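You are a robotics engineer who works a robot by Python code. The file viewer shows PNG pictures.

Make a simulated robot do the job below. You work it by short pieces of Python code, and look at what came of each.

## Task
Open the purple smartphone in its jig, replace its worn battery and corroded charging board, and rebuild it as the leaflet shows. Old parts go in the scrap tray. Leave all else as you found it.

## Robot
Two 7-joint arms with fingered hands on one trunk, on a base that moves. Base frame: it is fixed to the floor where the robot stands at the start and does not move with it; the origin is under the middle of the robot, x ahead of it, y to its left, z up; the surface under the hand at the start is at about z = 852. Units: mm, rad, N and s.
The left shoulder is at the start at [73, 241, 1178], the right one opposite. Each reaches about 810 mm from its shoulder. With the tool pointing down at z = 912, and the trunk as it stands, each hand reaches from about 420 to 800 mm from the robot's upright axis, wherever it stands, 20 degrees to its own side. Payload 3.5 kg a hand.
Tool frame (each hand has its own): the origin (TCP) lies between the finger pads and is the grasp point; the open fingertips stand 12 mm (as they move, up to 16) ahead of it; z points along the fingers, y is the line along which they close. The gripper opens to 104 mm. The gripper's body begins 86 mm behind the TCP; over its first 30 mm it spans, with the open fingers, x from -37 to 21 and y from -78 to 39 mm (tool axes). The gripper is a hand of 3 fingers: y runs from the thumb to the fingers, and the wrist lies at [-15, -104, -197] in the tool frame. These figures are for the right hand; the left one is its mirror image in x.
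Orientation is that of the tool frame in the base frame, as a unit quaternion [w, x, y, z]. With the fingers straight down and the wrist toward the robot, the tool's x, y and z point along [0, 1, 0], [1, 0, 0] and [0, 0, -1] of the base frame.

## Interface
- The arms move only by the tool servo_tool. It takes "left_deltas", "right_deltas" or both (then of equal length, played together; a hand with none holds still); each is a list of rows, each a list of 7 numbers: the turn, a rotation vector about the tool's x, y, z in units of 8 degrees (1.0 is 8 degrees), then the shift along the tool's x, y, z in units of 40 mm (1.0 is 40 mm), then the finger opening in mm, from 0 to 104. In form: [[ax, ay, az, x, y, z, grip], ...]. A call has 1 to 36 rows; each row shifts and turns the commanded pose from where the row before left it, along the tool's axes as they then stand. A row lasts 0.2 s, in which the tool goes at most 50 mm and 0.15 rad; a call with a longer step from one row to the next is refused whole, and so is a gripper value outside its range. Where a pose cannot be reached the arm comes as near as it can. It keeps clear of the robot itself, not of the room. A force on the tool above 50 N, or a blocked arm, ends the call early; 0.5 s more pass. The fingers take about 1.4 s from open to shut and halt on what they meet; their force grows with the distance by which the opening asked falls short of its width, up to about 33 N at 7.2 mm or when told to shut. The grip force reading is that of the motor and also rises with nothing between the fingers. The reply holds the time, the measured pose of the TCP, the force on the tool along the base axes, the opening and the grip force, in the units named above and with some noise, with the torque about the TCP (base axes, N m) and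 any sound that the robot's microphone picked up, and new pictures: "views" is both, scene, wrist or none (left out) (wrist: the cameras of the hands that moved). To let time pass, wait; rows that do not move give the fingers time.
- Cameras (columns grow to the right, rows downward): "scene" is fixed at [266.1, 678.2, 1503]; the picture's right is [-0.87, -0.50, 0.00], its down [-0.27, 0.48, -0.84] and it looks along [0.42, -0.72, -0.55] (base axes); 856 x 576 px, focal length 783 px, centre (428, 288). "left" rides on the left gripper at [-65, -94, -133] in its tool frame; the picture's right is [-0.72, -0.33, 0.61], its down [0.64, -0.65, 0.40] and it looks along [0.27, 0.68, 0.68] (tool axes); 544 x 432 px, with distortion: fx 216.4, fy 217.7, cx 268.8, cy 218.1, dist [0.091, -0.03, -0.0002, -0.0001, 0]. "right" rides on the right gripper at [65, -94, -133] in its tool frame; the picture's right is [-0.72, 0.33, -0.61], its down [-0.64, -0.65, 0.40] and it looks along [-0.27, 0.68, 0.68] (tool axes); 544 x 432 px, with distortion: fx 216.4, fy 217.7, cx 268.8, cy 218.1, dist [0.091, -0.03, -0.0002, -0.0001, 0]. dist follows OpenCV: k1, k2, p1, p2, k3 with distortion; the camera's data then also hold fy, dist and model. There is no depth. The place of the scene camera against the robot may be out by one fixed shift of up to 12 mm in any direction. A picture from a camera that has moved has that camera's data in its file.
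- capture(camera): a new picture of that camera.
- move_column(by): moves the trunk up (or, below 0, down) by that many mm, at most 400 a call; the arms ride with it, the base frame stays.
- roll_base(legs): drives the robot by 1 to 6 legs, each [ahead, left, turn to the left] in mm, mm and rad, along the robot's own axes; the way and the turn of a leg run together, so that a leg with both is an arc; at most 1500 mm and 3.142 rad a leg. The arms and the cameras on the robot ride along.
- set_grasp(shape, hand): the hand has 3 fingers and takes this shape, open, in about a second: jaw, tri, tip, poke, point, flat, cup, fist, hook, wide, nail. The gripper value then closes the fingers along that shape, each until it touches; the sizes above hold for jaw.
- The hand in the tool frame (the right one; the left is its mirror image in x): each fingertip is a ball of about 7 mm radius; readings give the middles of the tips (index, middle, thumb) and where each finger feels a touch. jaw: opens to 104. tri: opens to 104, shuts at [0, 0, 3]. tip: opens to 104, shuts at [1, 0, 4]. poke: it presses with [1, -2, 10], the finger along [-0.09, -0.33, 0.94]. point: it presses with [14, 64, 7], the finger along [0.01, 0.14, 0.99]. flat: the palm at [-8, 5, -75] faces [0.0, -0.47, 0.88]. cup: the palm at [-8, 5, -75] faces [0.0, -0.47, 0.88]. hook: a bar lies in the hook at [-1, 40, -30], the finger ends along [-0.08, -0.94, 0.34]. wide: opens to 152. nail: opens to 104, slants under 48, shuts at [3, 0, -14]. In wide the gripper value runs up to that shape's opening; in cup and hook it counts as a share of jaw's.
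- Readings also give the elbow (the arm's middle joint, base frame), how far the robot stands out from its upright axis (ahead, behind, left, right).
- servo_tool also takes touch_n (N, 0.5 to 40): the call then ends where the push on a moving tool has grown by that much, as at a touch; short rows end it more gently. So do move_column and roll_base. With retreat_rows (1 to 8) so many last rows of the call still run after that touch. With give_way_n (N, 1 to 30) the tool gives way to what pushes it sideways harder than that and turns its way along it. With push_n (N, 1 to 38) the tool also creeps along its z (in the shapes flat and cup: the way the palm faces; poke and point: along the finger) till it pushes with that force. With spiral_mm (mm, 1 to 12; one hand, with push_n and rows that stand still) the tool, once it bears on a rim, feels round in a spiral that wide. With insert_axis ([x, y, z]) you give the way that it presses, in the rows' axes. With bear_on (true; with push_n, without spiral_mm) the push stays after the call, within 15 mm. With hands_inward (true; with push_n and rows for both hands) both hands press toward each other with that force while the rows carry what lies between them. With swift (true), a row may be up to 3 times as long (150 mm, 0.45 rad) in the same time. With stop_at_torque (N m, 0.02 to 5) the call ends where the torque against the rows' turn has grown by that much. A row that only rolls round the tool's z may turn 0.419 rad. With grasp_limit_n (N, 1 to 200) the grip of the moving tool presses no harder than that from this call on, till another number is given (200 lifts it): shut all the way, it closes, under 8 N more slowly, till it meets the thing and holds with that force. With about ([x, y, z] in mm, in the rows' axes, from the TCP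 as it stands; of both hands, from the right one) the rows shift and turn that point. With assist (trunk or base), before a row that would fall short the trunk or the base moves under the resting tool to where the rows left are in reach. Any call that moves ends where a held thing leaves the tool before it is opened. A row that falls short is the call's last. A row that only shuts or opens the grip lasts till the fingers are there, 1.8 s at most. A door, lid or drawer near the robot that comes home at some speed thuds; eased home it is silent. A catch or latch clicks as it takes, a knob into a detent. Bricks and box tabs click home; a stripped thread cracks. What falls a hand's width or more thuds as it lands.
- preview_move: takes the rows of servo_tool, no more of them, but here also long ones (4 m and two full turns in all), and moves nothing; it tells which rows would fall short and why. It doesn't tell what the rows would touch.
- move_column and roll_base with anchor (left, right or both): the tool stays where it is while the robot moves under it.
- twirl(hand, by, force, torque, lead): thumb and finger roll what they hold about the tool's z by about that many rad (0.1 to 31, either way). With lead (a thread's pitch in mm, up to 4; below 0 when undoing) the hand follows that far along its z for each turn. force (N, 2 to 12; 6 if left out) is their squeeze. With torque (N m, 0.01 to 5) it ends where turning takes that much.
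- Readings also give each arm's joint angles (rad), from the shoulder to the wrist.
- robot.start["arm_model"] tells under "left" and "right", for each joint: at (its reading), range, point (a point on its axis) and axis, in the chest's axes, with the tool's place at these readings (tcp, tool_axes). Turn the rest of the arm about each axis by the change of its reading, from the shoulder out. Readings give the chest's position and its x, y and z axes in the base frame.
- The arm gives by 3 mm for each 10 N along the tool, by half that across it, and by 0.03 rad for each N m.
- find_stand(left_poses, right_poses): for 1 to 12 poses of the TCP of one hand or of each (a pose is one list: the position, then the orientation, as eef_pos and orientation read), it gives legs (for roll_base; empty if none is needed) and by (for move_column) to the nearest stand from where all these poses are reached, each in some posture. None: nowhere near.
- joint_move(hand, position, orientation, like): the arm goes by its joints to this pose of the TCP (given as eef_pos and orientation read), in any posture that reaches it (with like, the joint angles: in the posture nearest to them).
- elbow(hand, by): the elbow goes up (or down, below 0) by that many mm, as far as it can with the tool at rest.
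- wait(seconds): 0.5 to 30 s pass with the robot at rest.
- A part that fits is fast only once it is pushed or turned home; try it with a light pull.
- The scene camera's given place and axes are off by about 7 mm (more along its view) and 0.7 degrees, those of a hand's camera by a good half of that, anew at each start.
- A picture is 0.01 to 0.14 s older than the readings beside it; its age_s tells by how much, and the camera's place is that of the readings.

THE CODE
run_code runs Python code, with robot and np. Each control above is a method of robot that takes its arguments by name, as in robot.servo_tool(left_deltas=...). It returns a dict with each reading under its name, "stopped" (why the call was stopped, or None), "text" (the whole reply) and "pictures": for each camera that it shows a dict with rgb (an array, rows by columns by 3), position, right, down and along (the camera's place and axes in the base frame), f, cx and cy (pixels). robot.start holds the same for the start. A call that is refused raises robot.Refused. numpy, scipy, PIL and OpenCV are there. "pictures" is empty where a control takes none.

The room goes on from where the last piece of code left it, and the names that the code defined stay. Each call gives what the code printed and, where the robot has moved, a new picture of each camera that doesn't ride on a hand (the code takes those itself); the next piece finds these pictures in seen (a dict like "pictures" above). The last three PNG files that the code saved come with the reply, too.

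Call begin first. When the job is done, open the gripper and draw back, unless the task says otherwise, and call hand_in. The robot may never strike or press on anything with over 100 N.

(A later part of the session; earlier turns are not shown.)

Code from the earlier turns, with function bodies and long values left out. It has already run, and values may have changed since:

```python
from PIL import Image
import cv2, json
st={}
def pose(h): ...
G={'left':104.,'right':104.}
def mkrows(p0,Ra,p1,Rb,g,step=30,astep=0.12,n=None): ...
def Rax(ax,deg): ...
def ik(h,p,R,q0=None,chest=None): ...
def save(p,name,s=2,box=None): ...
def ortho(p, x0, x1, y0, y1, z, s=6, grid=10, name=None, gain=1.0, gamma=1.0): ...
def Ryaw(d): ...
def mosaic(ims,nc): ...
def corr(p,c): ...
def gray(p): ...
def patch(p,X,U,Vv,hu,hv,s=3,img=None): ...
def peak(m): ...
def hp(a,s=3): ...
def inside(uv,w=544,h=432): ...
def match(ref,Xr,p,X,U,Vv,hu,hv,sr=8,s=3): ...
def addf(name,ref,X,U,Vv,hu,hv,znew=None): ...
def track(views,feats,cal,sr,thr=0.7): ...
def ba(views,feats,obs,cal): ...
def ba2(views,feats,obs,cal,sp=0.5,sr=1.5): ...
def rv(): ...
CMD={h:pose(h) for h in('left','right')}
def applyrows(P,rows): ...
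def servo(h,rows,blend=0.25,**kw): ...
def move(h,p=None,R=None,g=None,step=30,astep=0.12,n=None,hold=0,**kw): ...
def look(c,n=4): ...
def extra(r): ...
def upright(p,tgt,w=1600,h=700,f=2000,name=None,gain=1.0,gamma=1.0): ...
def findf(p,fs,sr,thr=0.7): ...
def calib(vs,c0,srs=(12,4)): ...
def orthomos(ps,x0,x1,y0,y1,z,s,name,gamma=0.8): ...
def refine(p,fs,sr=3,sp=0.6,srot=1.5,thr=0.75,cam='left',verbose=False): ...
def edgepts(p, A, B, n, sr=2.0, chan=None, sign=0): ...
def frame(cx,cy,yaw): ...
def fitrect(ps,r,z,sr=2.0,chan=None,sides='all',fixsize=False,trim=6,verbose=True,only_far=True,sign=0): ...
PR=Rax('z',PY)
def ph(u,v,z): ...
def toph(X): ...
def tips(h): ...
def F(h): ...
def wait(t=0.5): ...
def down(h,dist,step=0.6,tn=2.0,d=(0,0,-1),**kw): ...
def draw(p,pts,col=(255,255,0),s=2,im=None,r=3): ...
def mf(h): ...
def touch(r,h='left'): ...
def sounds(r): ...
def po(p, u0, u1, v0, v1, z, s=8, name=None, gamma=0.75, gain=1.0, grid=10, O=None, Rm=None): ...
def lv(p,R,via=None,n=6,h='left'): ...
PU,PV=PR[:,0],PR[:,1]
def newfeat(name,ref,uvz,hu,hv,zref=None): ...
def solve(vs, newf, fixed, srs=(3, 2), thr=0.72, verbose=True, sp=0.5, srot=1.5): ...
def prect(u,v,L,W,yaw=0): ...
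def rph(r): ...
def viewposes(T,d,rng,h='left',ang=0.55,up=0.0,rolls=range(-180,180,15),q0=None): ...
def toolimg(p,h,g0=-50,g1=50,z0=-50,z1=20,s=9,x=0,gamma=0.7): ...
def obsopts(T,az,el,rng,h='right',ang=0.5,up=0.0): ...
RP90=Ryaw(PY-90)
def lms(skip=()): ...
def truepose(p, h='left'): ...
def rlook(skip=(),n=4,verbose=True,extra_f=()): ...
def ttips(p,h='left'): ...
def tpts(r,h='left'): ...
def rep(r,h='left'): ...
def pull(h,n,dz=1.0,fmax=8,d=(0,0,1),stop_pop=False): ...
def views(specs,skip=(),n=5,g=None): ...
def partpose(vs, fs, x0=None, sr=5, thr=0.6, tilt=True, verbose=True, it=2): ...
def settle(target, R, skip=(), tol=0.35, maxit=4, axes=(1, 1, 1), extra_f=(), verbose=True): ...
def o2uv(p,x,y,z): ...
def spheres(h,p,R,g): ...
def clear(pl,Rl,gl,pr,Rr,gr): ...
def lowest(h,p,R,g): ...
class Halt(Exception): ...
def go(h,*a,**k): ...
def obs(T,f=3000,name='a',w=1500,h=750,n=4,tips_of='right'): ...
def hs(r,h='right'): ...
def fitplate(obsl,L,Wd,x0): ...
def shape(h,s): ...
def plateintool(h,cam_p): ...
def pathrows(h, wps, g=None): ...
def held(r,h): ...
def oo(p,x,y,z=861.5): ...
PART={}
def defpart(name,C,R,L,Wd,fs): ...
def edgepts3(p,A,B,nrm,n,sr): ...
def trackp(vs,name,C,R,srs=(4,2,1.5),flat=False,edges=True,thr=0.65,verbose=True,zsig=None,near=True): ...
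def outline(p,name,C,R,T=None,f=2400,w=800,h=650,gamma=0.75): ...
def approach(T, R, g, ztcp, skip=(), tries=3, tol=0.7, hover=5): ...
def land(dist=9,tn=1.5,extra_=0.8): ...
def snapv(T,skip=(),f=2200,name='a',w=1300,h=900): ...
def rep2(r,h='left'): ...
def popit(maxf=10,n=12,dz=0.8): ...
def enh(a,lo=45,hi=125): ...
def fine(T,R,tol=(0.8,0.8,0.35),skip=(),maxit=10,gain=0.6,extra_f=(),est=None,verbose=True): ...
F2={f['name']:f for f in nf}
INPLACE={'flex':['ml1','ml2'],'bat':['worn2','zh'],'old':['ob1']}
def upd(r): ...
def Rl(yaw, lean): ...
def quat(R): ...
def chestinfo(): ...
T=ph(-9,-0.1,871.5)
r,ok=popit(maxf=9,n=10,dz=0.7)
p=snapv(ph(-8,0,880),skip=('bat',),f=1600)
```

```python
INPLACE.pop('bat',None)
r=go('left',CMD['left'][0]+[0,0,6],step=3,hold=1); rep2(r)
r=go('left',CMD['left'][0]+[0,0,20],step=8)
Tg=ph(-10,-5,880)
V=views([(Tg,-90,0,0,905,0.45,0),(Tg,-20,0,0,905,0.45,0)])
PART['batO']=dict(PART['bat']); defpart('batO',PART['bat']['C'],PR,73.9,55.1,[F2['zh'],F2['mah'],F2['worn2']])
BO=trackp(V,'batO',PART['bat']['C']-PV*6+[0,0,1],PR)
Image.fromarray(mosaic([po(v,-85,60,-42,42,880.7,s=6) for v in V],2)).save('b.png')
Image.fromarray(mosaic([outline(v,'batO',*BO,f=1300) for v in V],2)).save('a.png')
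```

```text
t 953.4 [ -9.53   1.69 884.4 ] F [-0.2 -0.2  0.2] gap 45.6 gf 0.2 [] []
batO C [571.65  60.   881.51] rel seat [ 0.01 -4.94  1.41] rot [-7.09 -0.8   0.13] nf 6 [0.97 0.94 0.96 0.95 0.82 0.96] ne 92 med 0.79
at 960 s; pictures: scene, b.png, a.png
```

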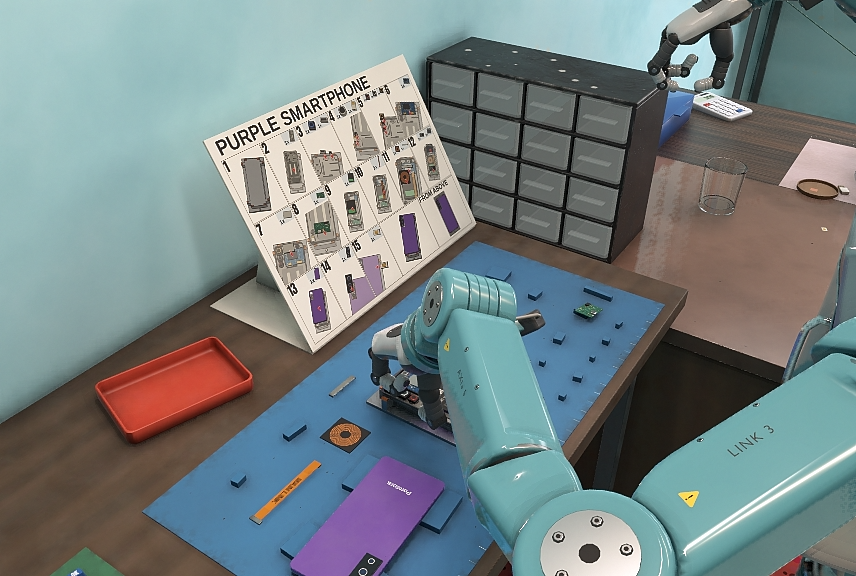

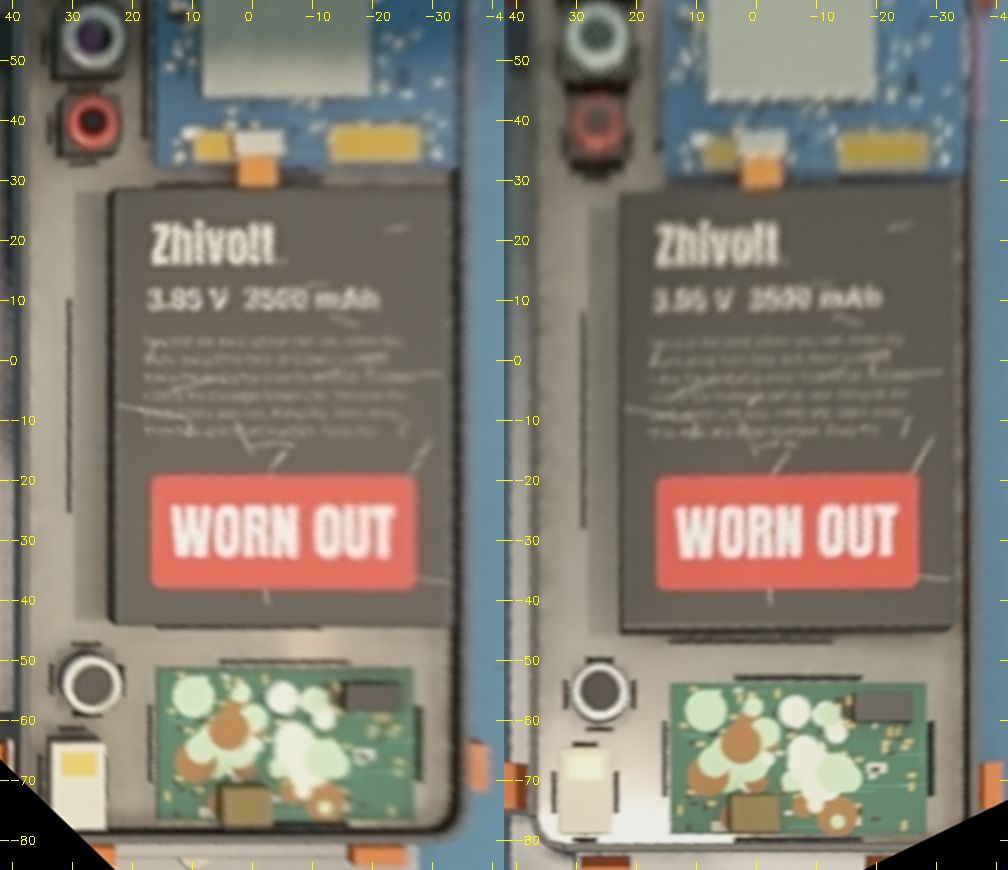

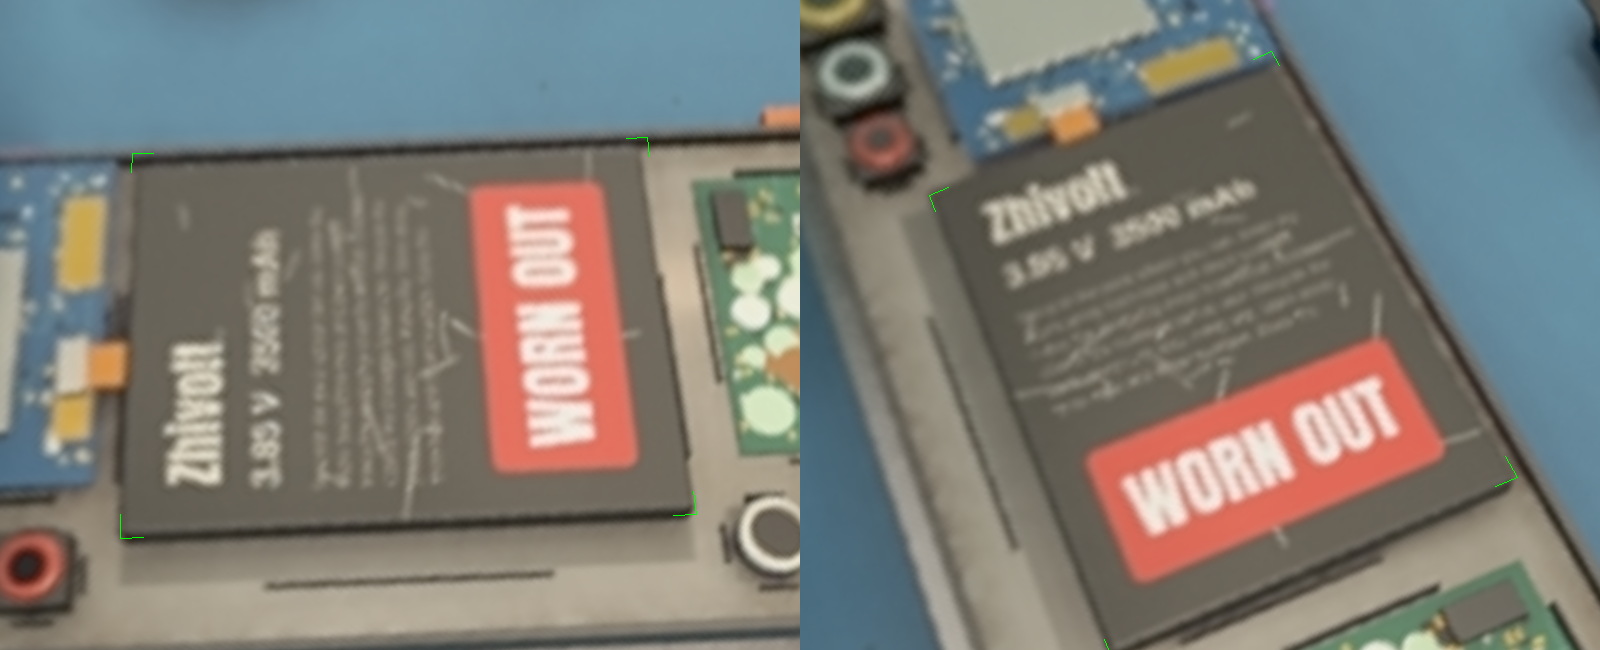

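```python
BO=trackp(V,'batO',PART['bat']['C']-PV*5+[0,0,0.7],PR@Rax('x',-1.5),edges=False,zsig=0.3)
T=ph(-10.5,-5.5,874.5)
go('left',CMD['left'][0]+[0,0,10],g=54,step=15)
p=approach(T,RP90,54,874.5,hover=7,tries=3)
r=down('left',11,step=0.6,tn=1.5,blend=0); rep(r)
r=wait(0.5); rep(r)
p=snapv(ph(-8,0,880),f=1600)
```

```text
batO C [571.64  59.84 880.79] rel seat [ 0.   -5.1   0.69] rot [-2.11 -0.15  0.08] nf 6 [0.99 0.98 0.99 0.99 0.97 0.99] ne 0 med 0.06
  hover err [ 1.59  1.03 -0.42] [-0.12 -0.28 -0.02] True
  hover err [-1.26 -2.16  0.37] [ 0.   -0.2  -0.03] True
  hover err [ 1.55 -1.41  1.3 ] [-0.15 -0.24 -0.03] True
STOPPED: stopped in row 15 (left hand): the force on the tool changed by as much as was asked; the commanded pose now lies on the row's line, as far along as the tool got
[ -8.62  -7.77 875.9 ] F [-0.2  0.7  1.3] gap 54.2 gf 0.0 [('thb', [-8.3, 23.5, 880.1])] []
[ -8.62  -7.67 875.9 ] F [ 0.1 -0.1  1.1] gap 53.7 gf 0.1 [('thb', [-8.4, 22.7, 879.6])] []
true [ -9.03  -6.76 875.27]
at 971 s; pictures: scene, a.png
```

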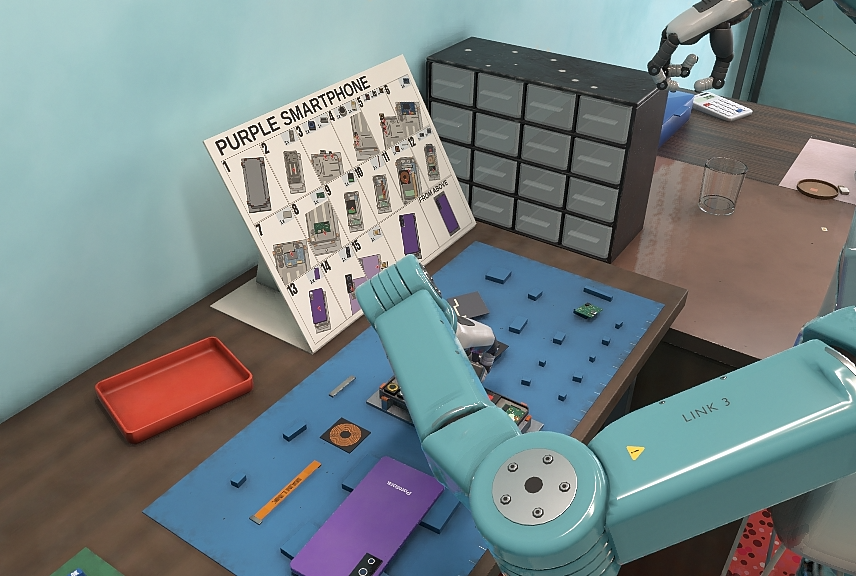

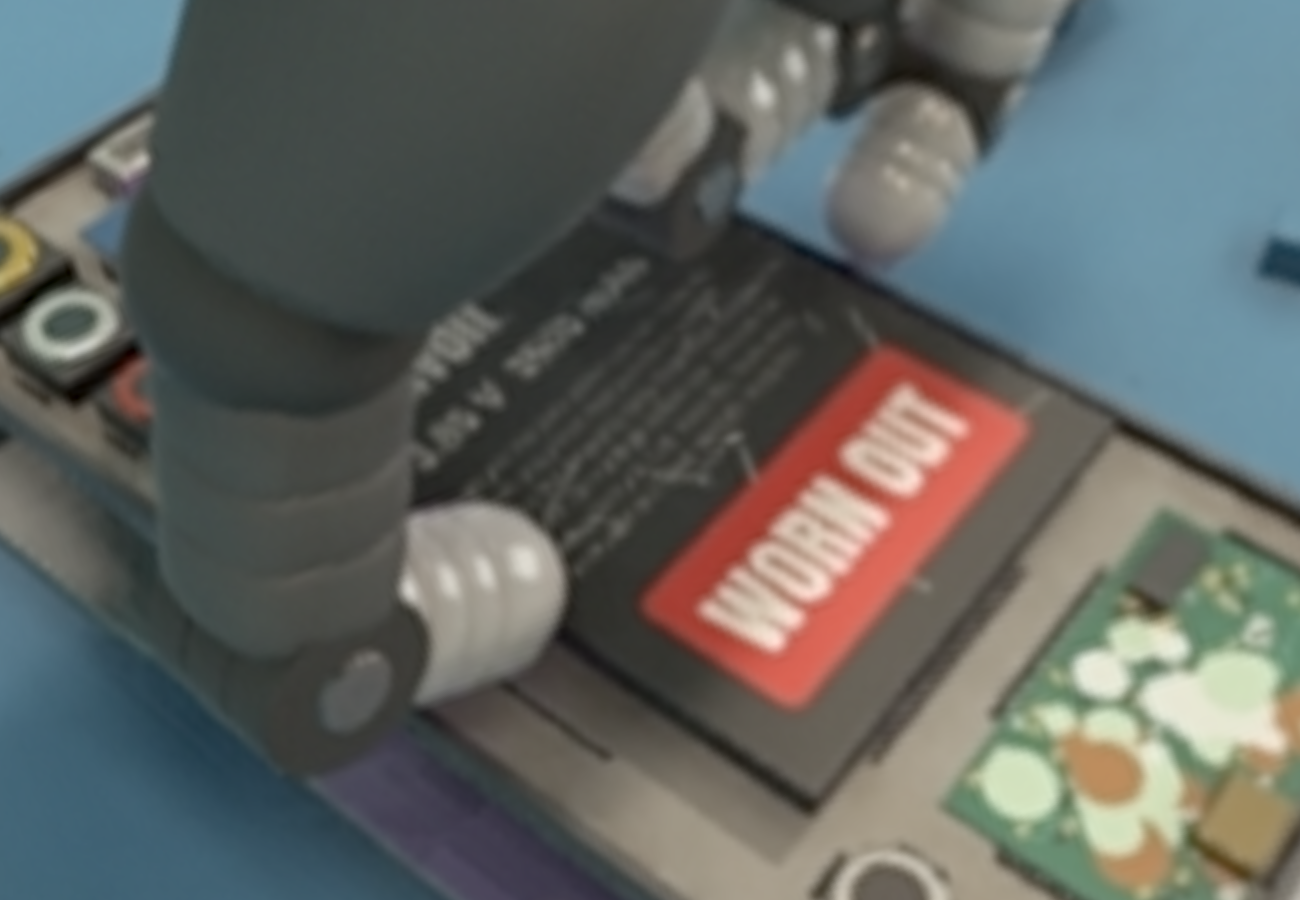

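```python
r=move('left',CMD['left'][0]+PV*1.8+[0,0,0.8],hold=2,blend=0); rep(r)
r=down('left',5,step=0.4,tn=1.5,blend=0); rep(r)
r=wait(0.5); rep(r)
p=rlook(verbose=False); print(toph(truepose(p)[0]))
```

```text
[-10.53  -6.09 876.1 ] F [ 0.2 -0.3 -0.2] gap 53.6 gf 0.0 [('idx', [-5.0, -37.7, 878.9])] []
STOPPED: stopped in row 6 (left hand): the force on the tool changed by as much as was asked; the commanded pose now lies on the row's line, as far along as the tool got
[ -9.08  -5.3  874.8 ] F [ 0.2 -1.7  0.3] gap 54.1 gf 0.0 [('idx', [-6.4, -37.7, 877.6])] []
[-10.69  -5.1  876.7 ] F [ 0.1 -1.5  0.8] gap 54.9 gf 0.1 [('idx', [-8.9, -36.8, 878.8])] []
[-11.6   -5.21 875.86]
at 974 s; pictures: scene
```

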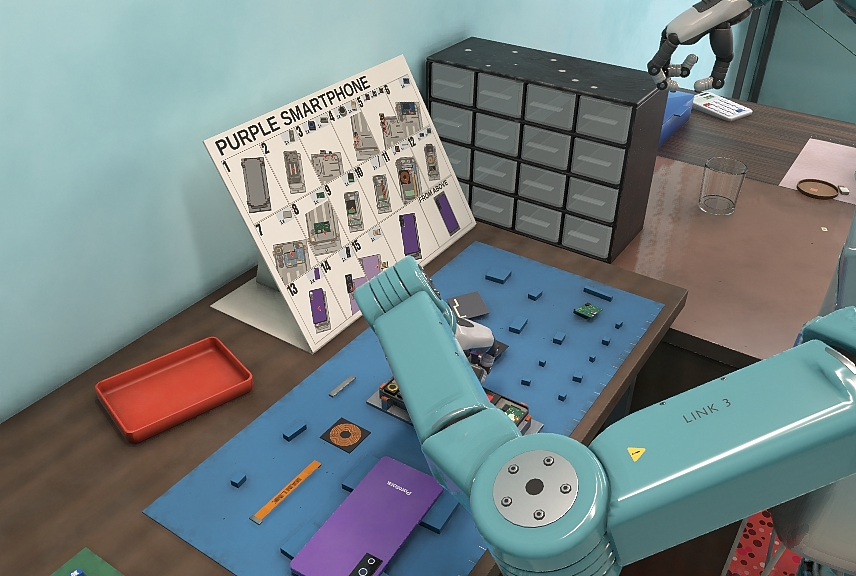

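```python
r=move('left',CMD['left'][0]+[0,0,-1.2],hold=2,blend=0); rep(r)
r=move('left',g=48,hold=5,blend=0,grasp_limit_n=7); rep2(r); rep(r); print(np.array(r['left_fingertips'])[[0,2]].tolist())
p=snapv(ph(-8,0,880),f=1600)
trackp([p],'batO',*BO,edges=False,zsig=0.3);
```

```text
[-10.26  -5.57 876.3 ] F [-1.2 -1.7  2.4] gap 54.5 gf 0.1 [('idx', [-8.0, -37.7, 878.8])] []
t 976.5 [ -9.15  -5.7  875.5 ] F [-0.7 -2.9  2. ] gap 54.0 gf 6.8 [('idx', [2.8, 31.1, -3.4]), ('thb', [1.9, -26.6, -2.9])] []
[ -9.15  -5.7  875.5 ] F [-0.7 -2.9  2. ] gap 54.0 gf 6.8 [('idx', [-6.4, -36.8, 878.8]), ('thb', [-7.2, 20.9, 878.4])] []
[[0.2, 33.6, -9.5], [0.5, -30.6, -10.1]]
true [ -9.05  -4.99 875.04]
batO C [571.61  58.4  880.79] rel seat [ 0.07 -6.53  0.69] rot [-2.09 -0.03  4.17] nf 1 [0.78] ne 0 med 0.0
at 977 s; pictures: scene, a.png
```

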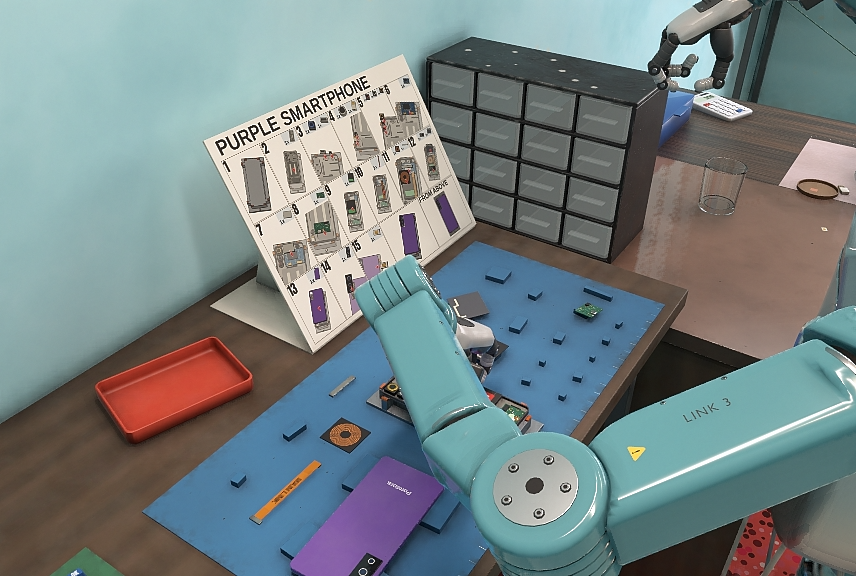

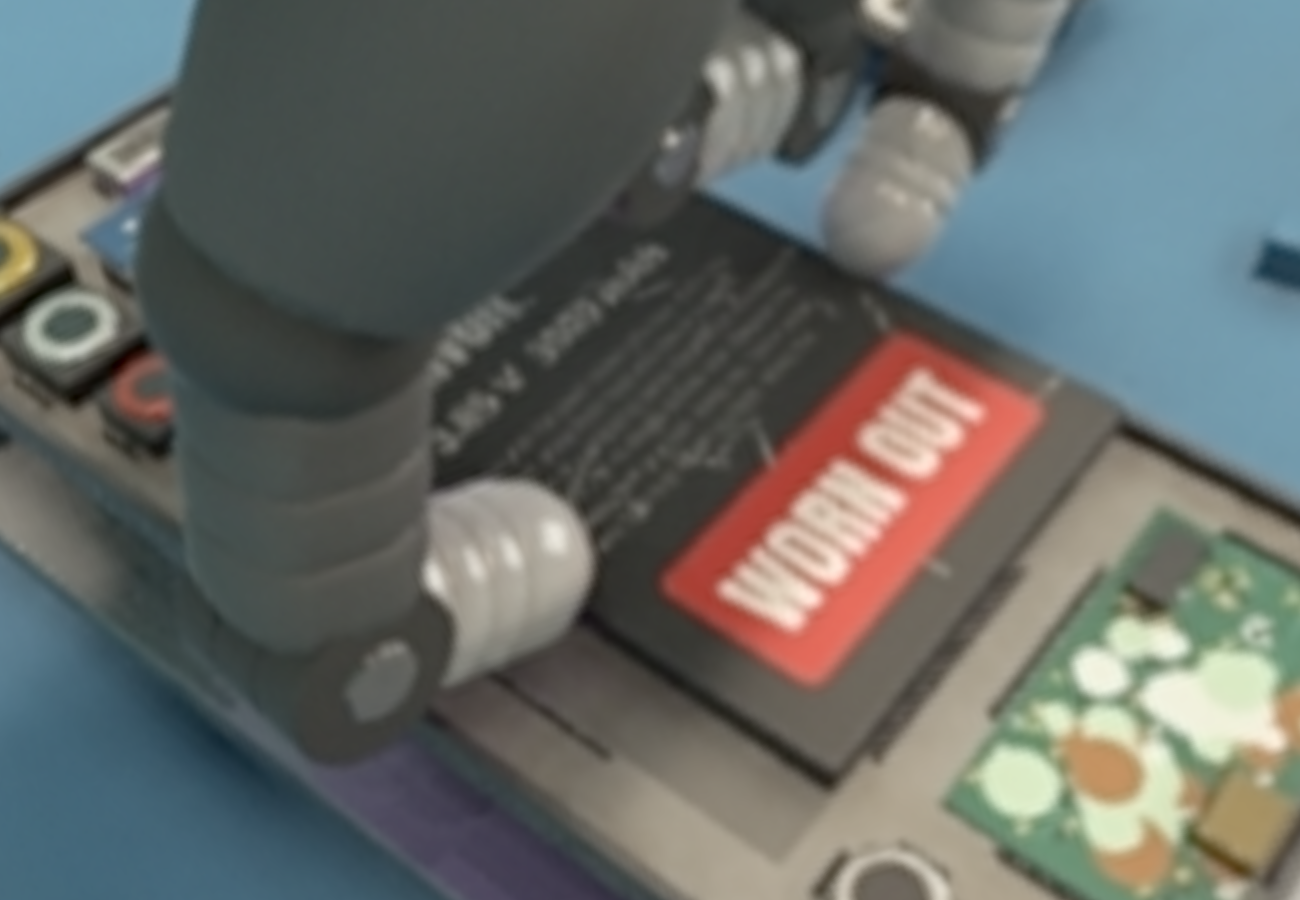

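```python
for i in range(6):
    r=move('left',CMD['left'][0]+[0,0,0.7]-PV*(0.5 if i<2 else 0),hold=1,blend=0); rep2(r)
    if r['stopped']: break
p=snapv(ph(-8,0,880),f=1600)
print(np.array(r['left_fingertips'])[[0,2]].tolist())
```

```text
t 977.0 [ -9.25  -5.71 875.6 ] F [-0.3 -4.3  0.8] gap 53.8 gf 6.8 [('idx', [3.9, 30.9, -3.4]), ('thb', [2.4, -26.4, -3.2])] []
t 977.5 [ -9.44  -5.82 875.6 ] F [ 1.  -3.1  0.1] gap 53.8 gf 6.9 [('idx', [4.3, 30.8, -3.2]), ('thb', [1.8, -27.5, -3.0])] []
t 978.0 [ -9.42  -6.12 875.8 ] F [ 1.4 -2.3 -1.6] gap 53.9 gf 6.9 [('idx', [3.6, 29.9, -1.5]), ('thb', [1.7, -27.2, -3.0])] []
t 978.9 [-10.65  -5.8  877.6 ] F [ 0.2 -0.3 -0.9] gap 53.9 gf 7.3 [('idx', [3.8, 27.9, -2.8]), ('thb', [3.1, -27.8, -2.0])] []
t 979.5 [-10.63  -7.6  878.  ] F [ 0.3 -1.1 -1. ] gap 53.9 gf 7.1 [('idx', [4.6, 28.5, -3.7]), ('thb', [3.0, -27.8, -2.0])] []
t 980.0 [-10.53  -7.6  878.1 ] F [ 0.5 -0.4 -0.7] gap 53.9 gf 7.4 [('idx', [3.9, 28.1, -2.2]), ('thb', [2.7, -27.9, -2.6])] []
true [-10.93  -6.6  877.23]
[[-0.7, 30.7, -9.9], [-0.5, -32.8, -11.5]]
at 980 s; pictures: scene, a.png
```

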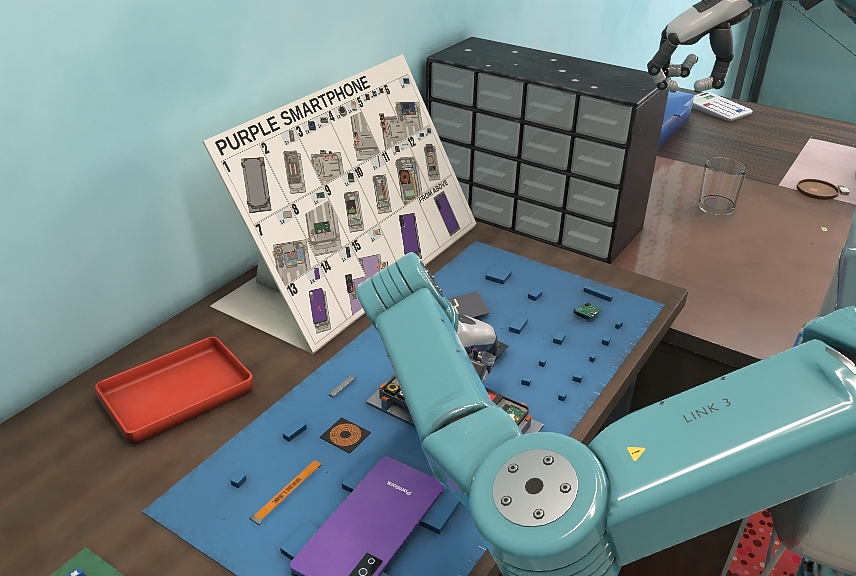

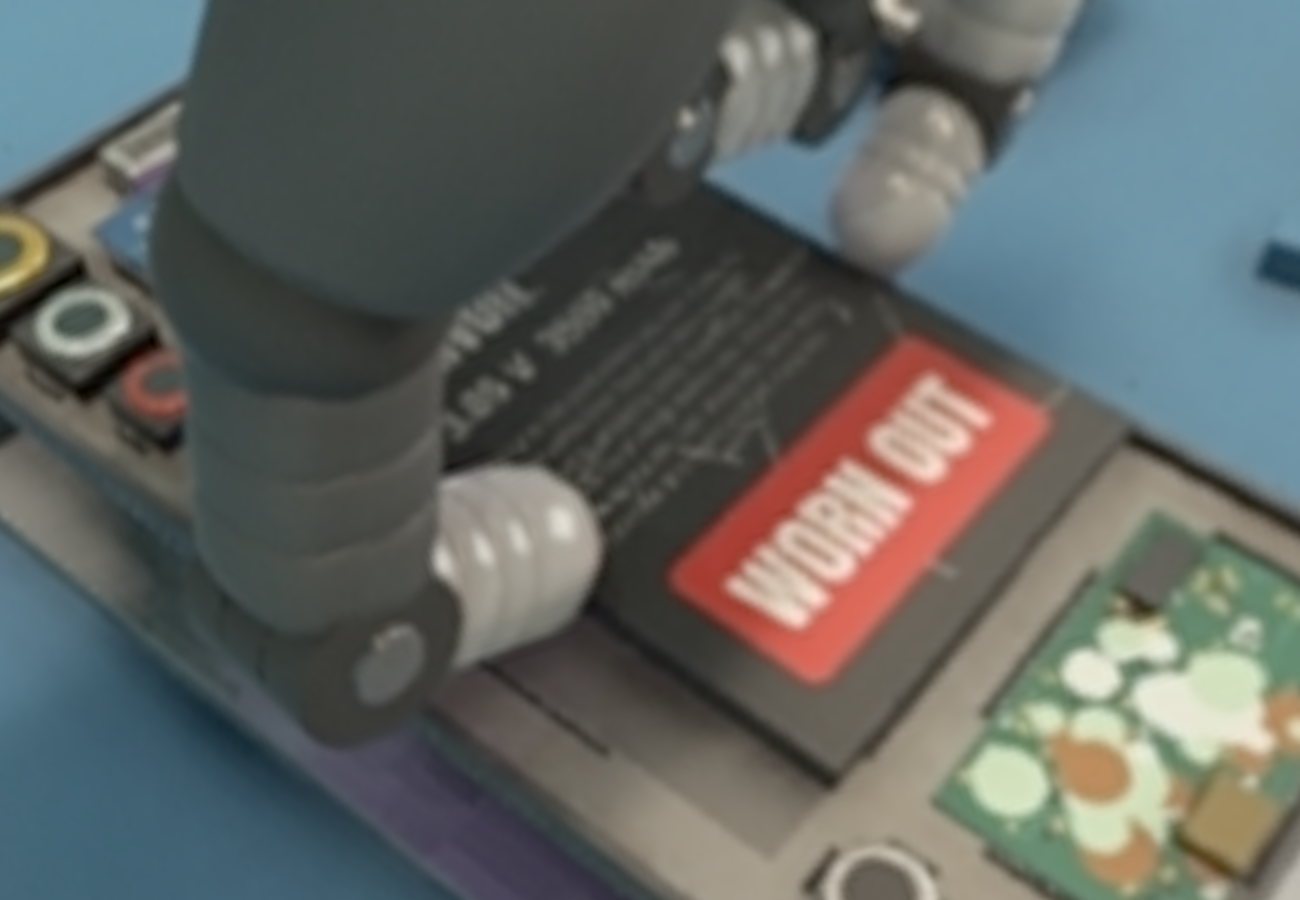

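```python
def inhand(p,name,C,R,**k):
    C2,R2=trackp([p],name,C,R,verbose=False,**k); pt,Rt=truepose(p)
    return C2,R2,Rt.T@(C2-pt),Rt.T@R2
def imshift(a,b,X,w=30):
    va=upright(a,X,w=300,h=300,f=1600)['rgb']; bb=dict(a); bb['rgb']=b['rgb']; vb=upright(bb,X,w=300,h=300,f=1600)['rgb']
    ga=cv2.cvtColor(np.asarray(va,np.uint8),cv2.COLOR_RGB2GRAY).astype(np.float32);gb=cv2.cvtColor(np.asarray(vb,np.uint8),cv2.COLOR_RGB2GRAY).astype(np.float32)
    pk=peak(cv2.matchTemplate(gb,ga[60:-60,60:-60],cv2.TM_CCOEFF_NORMED)); k=np.linalg.norm(a['position']-X)/1600
    return None if not pk else np.round([(pk[0]-60)*k,(pk[1]-60)*k,pk[2]],2)
r=move('left',CMD['left'][0]+[0,0,4],step=1.5,hold=1,blend=0); rep2(r)
a=look('left',2); r=wait(3); rep2(r); b=look('left',2)
print(imshift(a,b,ph(-29,-15,885)),imshift(a,b,ph(-29,8,885)),imshift(a,b,ph(8,-12,885)))
upright(b,ph(-8,0,880),w=1300,h=900,f=1600,name='a',gamma=0.7);
```

```text
t 981.1 [-11.07  -5.53 881.7 ] F [-0.3  0.6 -0.7] gap 53.9 gf 7.1 [('idx', [4.1, 27.7, -3.7]), ('thb', [2.8, -28.0, -1.7])] []
t 984.1 [-11.07  -5.53 881.7 ] F [ 0.1 -0.  -0.5] gap 53.9 gf 6.5 [('idx', [4.2, 28.1, -3.4]), ('thb', [2.7, -28.5, -2.1])] []
[0. 0. 1.] [0. 0. 1.] [-0. -0.  1.]
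at 984 s; pictures: scene, a.png
```

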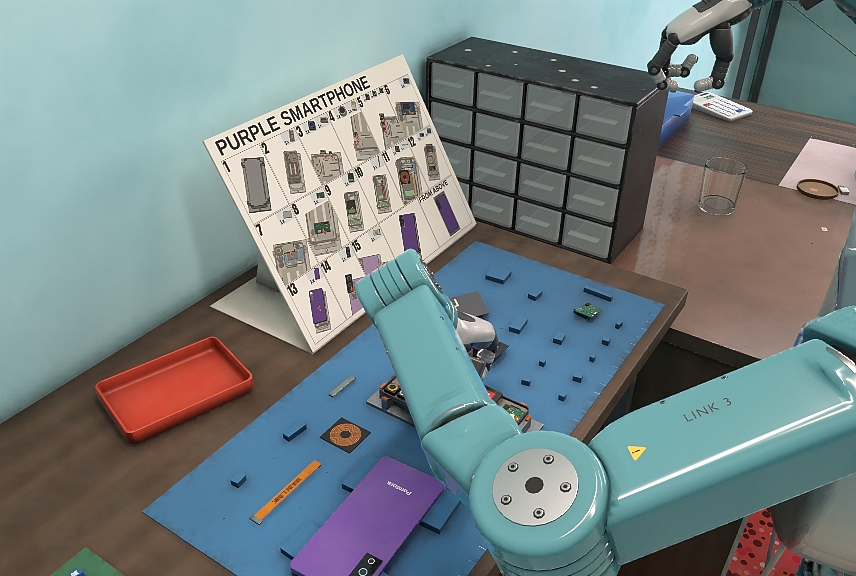

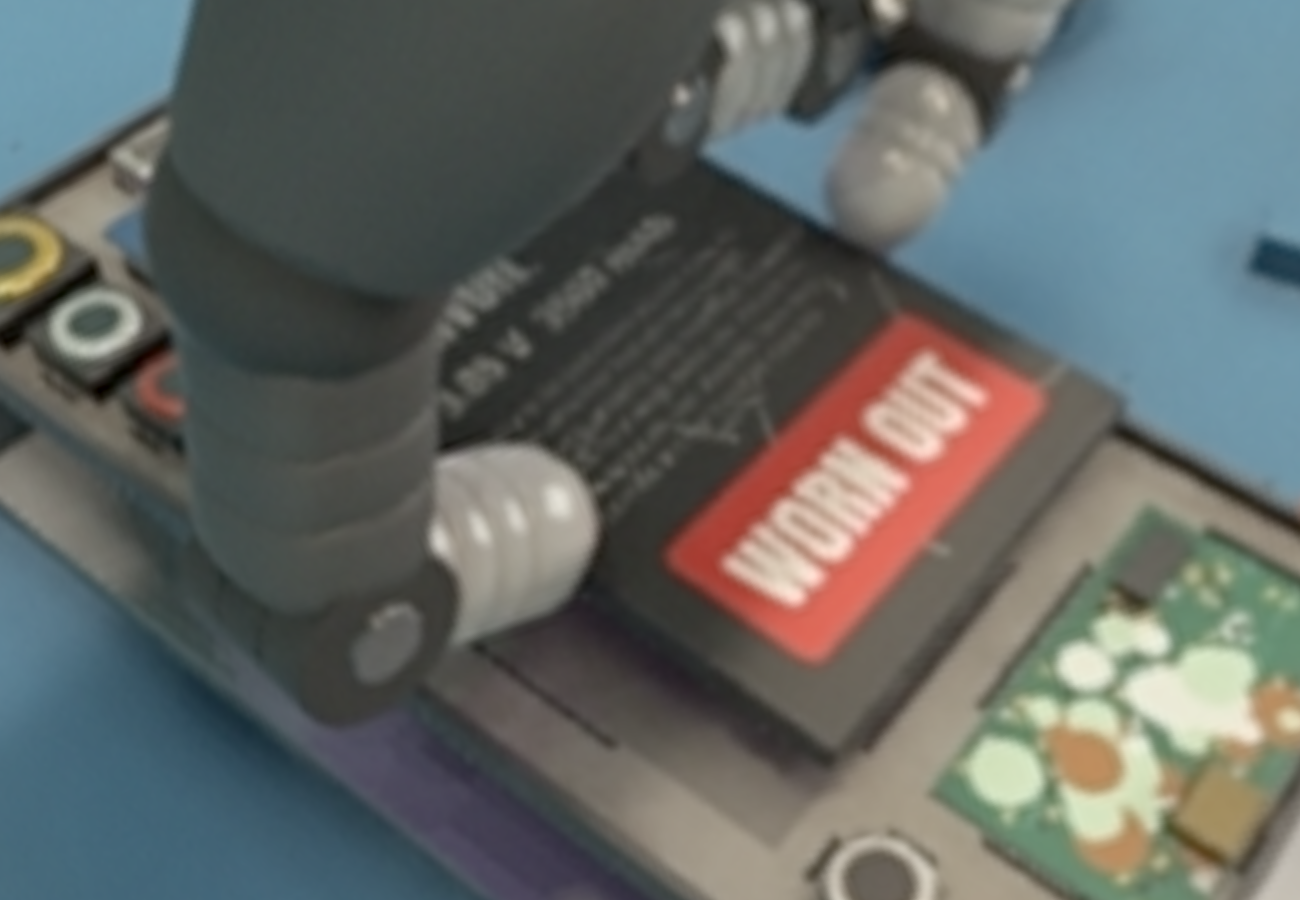

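```python
p0=CMD['left'][0]
rows=pathrows('left',[(p0+[0,0,20],None,4),([690,130,902],Ryaw(-10),18),([785,190,902],Ryaw(52),14)])
print(len(rows)); 
pv=robot.preview_move(left_deltas=rows); print(pv['text'][:400])
r=servo('left',rows,blend=0); rep2(r); print(st['left_elbow'])
if held(r,'left'):
    r=upd(robot.move_column(by=-185,anchor='both')); print(r['stopped']); CMD['left']=pose('left');CMD['right']=pose('right'); rep2(r); print(pose('left')[0],st['left_elbow']); chestinfo()
    for yaw in (52,56,60):
        print(yaw,[round(ik('left',np.array([897,205,851.]),Rl(yaw,lean))[1],1) for lean in(0,3,6)])
p=look('left',2); upright(p,[830,195,880],w=1300,h=900,f=900,name='a',gamma=0.7);
```

```text
36
every row is in reach
left fingertips at the last pose, as now bent (base frame): [[804.0, 214.0, 912.0], [776.0, 194.0, 961.0], [764.0, 165.0, 913.0]]
t 991.6 [197.02 139.3  902.4 ] F [ 0.3 -0.1 -0.3] gap 53.8 gf 6.9 [('idx', [3.7, 29.1, -1.6]), ('thb', [2.8, -27.1, -3.0])] []
[446.8, 212.8, 1095.0]
None
t 995.1 [197.2  139.62 902.7 ] F [-0.5  0.2 -0.8] gap 53.8 gf 7.1 [('idx', [3.5, 29.2, -2.0]), ('thb', [2.5, -27.7, -2.6])] []
[785.9 190.8 902.7] [508.3, 269.2, 974.0]
[217.8, -107.6, 997.0] [[0.936, 0.001, -0.352], [-0.002, 1.0, 0.0], [0.352, 0.0, 0.936]] [-90.0, 664.0]
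52 [3.8, 0.0, 0.0]
56 [8.0, 0.1, 0.0]
60 [12.6, 4.1, 0.0]
at 995 s; pictures: scene, a.png
```

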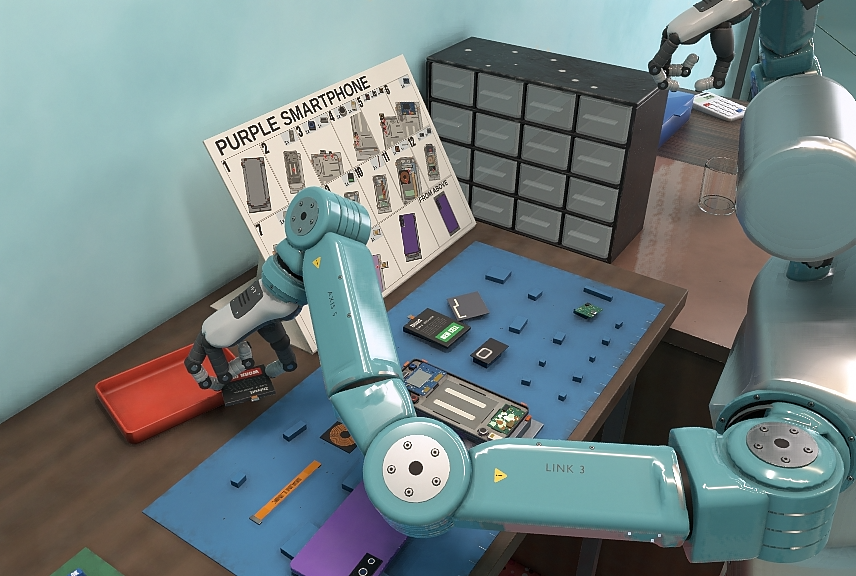

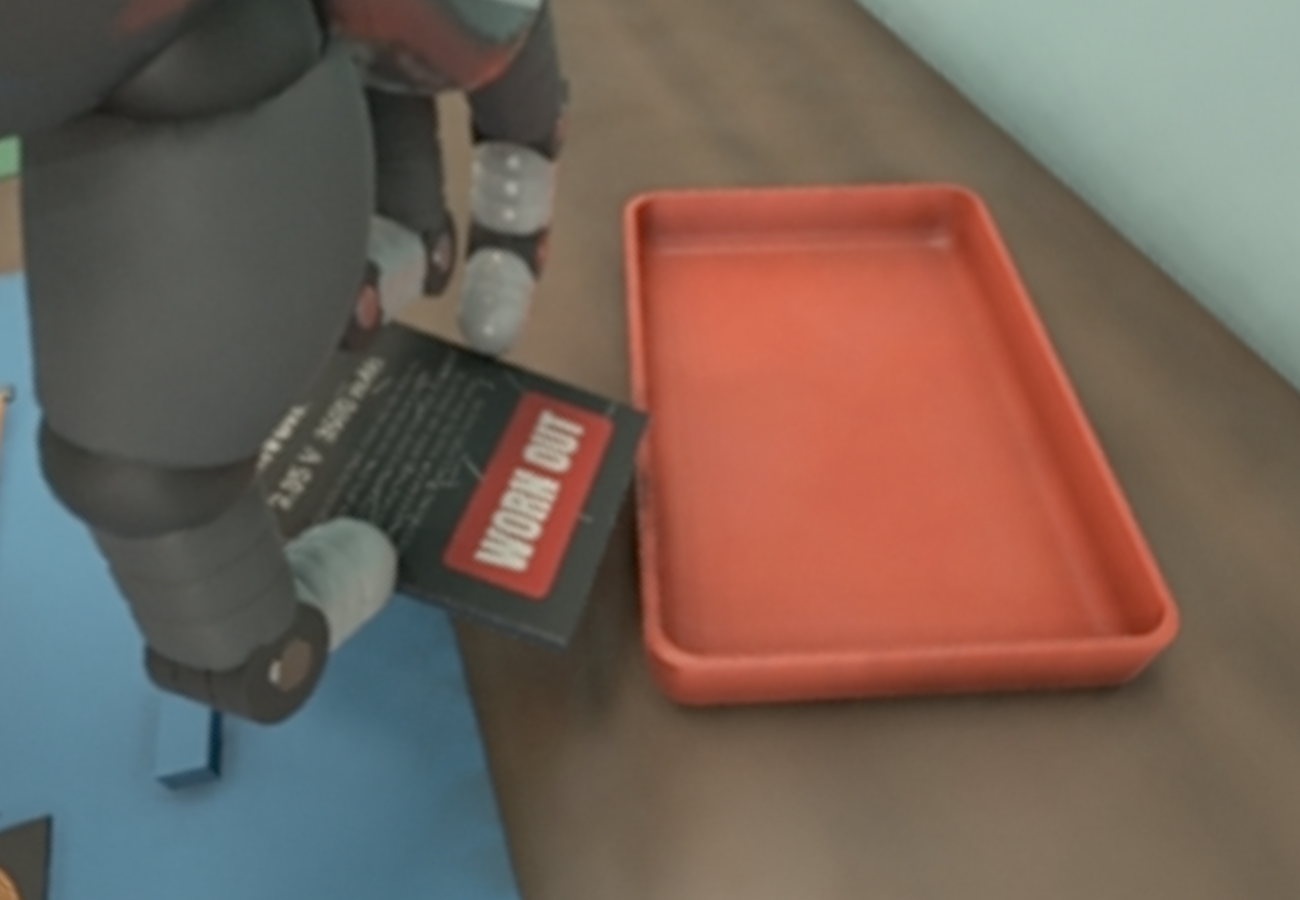

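```python
RT=Rl(57,5)
rows=pathrows('left',[([895,206,890],RT,12)])
pv=robot.preview_move(left_deltas=rows+mkrows(np.array([895,206,890.]),RT,np.array([895,206,850.]),RT,G['left'],n=2)); print(pv['text'][:300])
r=servo('left',rows,blend=0,touch_n=6); rep2(r); print(pose('left')[0],st['left_elbow'])
p=look('left',2); upright(p,[891,205,870],w=1300,h=900,f=1000,name='a',gamma=0.7);
pt,Rt=pose('left')
a=ortho(p,800,990,90,320,872,s=4,grid=20)
for dx,dy in[(39.5,28),(39.5,-28),(-34.5,28),(-34.5,-28),(49,-4),(0,-67),(0,56)]:
    X=pt+Rt@[dx,dy,0]; cv2.circle(a,(int((320-X[1])*4),int((990-X[0])*4)),5,(0,255,0),-1)
Image.fromarray(a).save('b.png')
```

```text
every row is in reach
left fingertips at the last pose, as now bent (base frame): [[912.0, 233.0, 860.0], [881.0, 210.0, 907.0], [877.0, 180.0, 859.0]]
t 1000.1 [304.39 161.78 890.4 ] F [-0.3 -0.9 -0.5] gap 53.3 gf 6.9 [('idx', [4.2, 29.7, -2.9]), ('thb', [2.1, -26.9, -2.3])] []
[894.3 206.  890.4] [537.2, 153.4, 1020.8]
at 1000 s; pictures: scene, a.png, b.png
```

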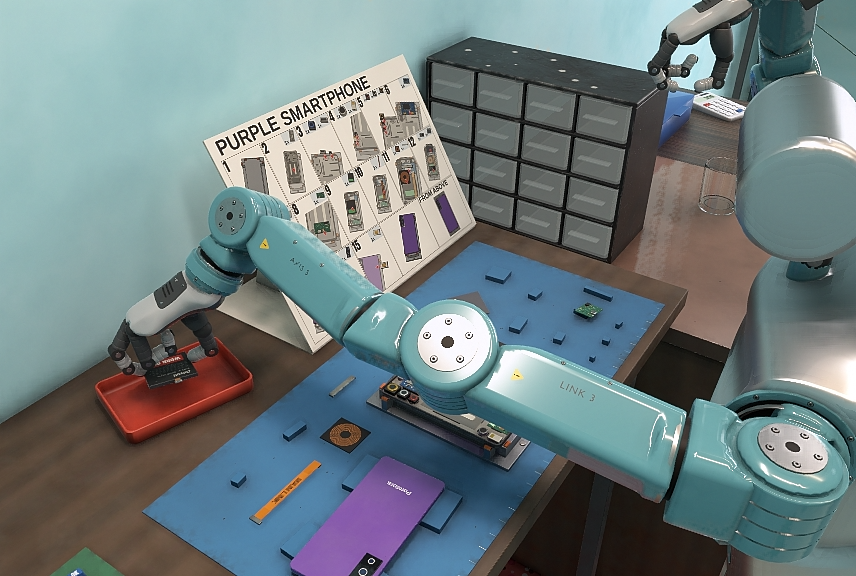

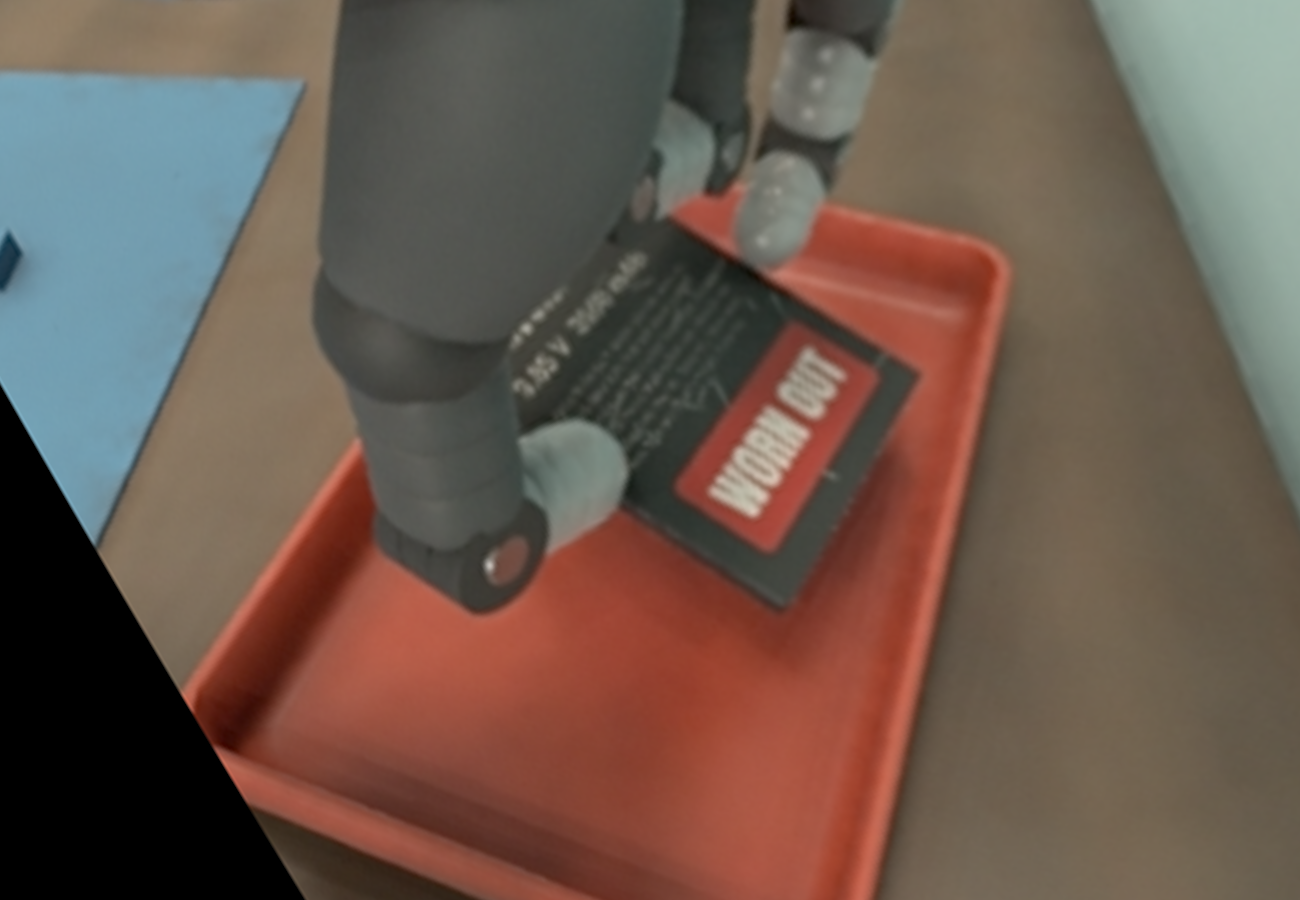

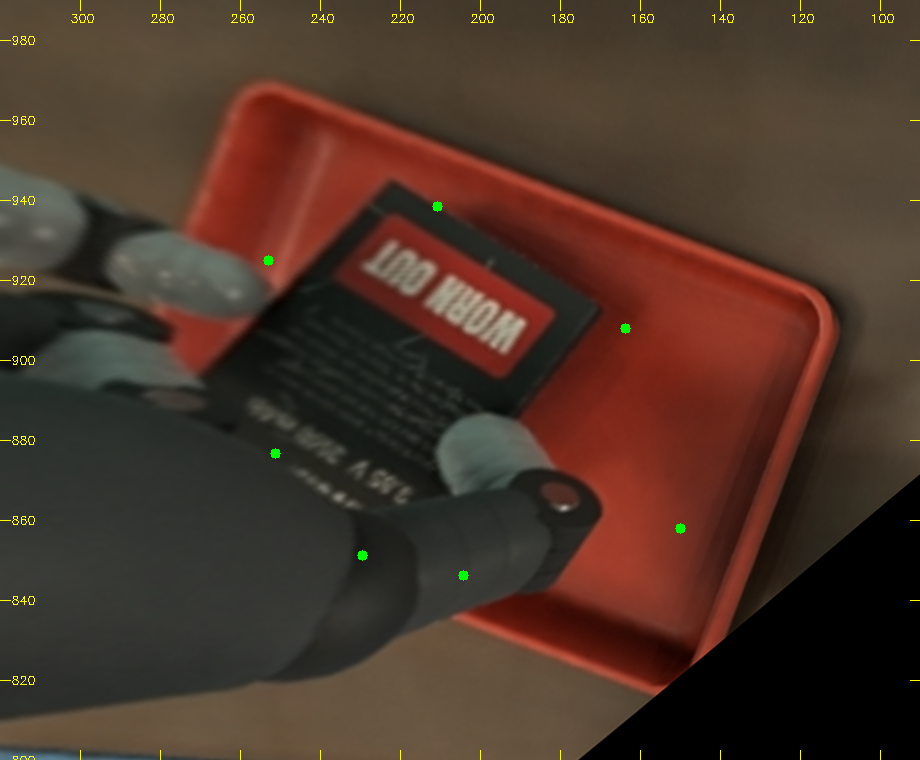

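```python
r=go('left',CMD['left'][0]+[2,0,-12],step=4,touch_n=3)
r=down('left',32,step=1.0,tn=1.5,blend=0); rep2(r); print(pose('left')[0])
p=look('left',2); upright(p,[891,205,860],w=1300,h=900,f=1000,name='a',gamma=0.7);
```

```text
STOPPED: stopped in row 25 (left hand): the force on the tool changed by as much as was asked; the commanded pose now lies on the row's line, as far along as the tool got
t 1007.0 [306.02 164.49 854.3 ] F [0.5 0.6 0. ] gap 53.4 gf 7.1 [('idx', [4.1, 29.3, -3.0]), ('thb', [3.2, -26.9, -3.4])] []
[896.1 208.6 854.3]
at 1007 s; pictures: scene, a.png
```

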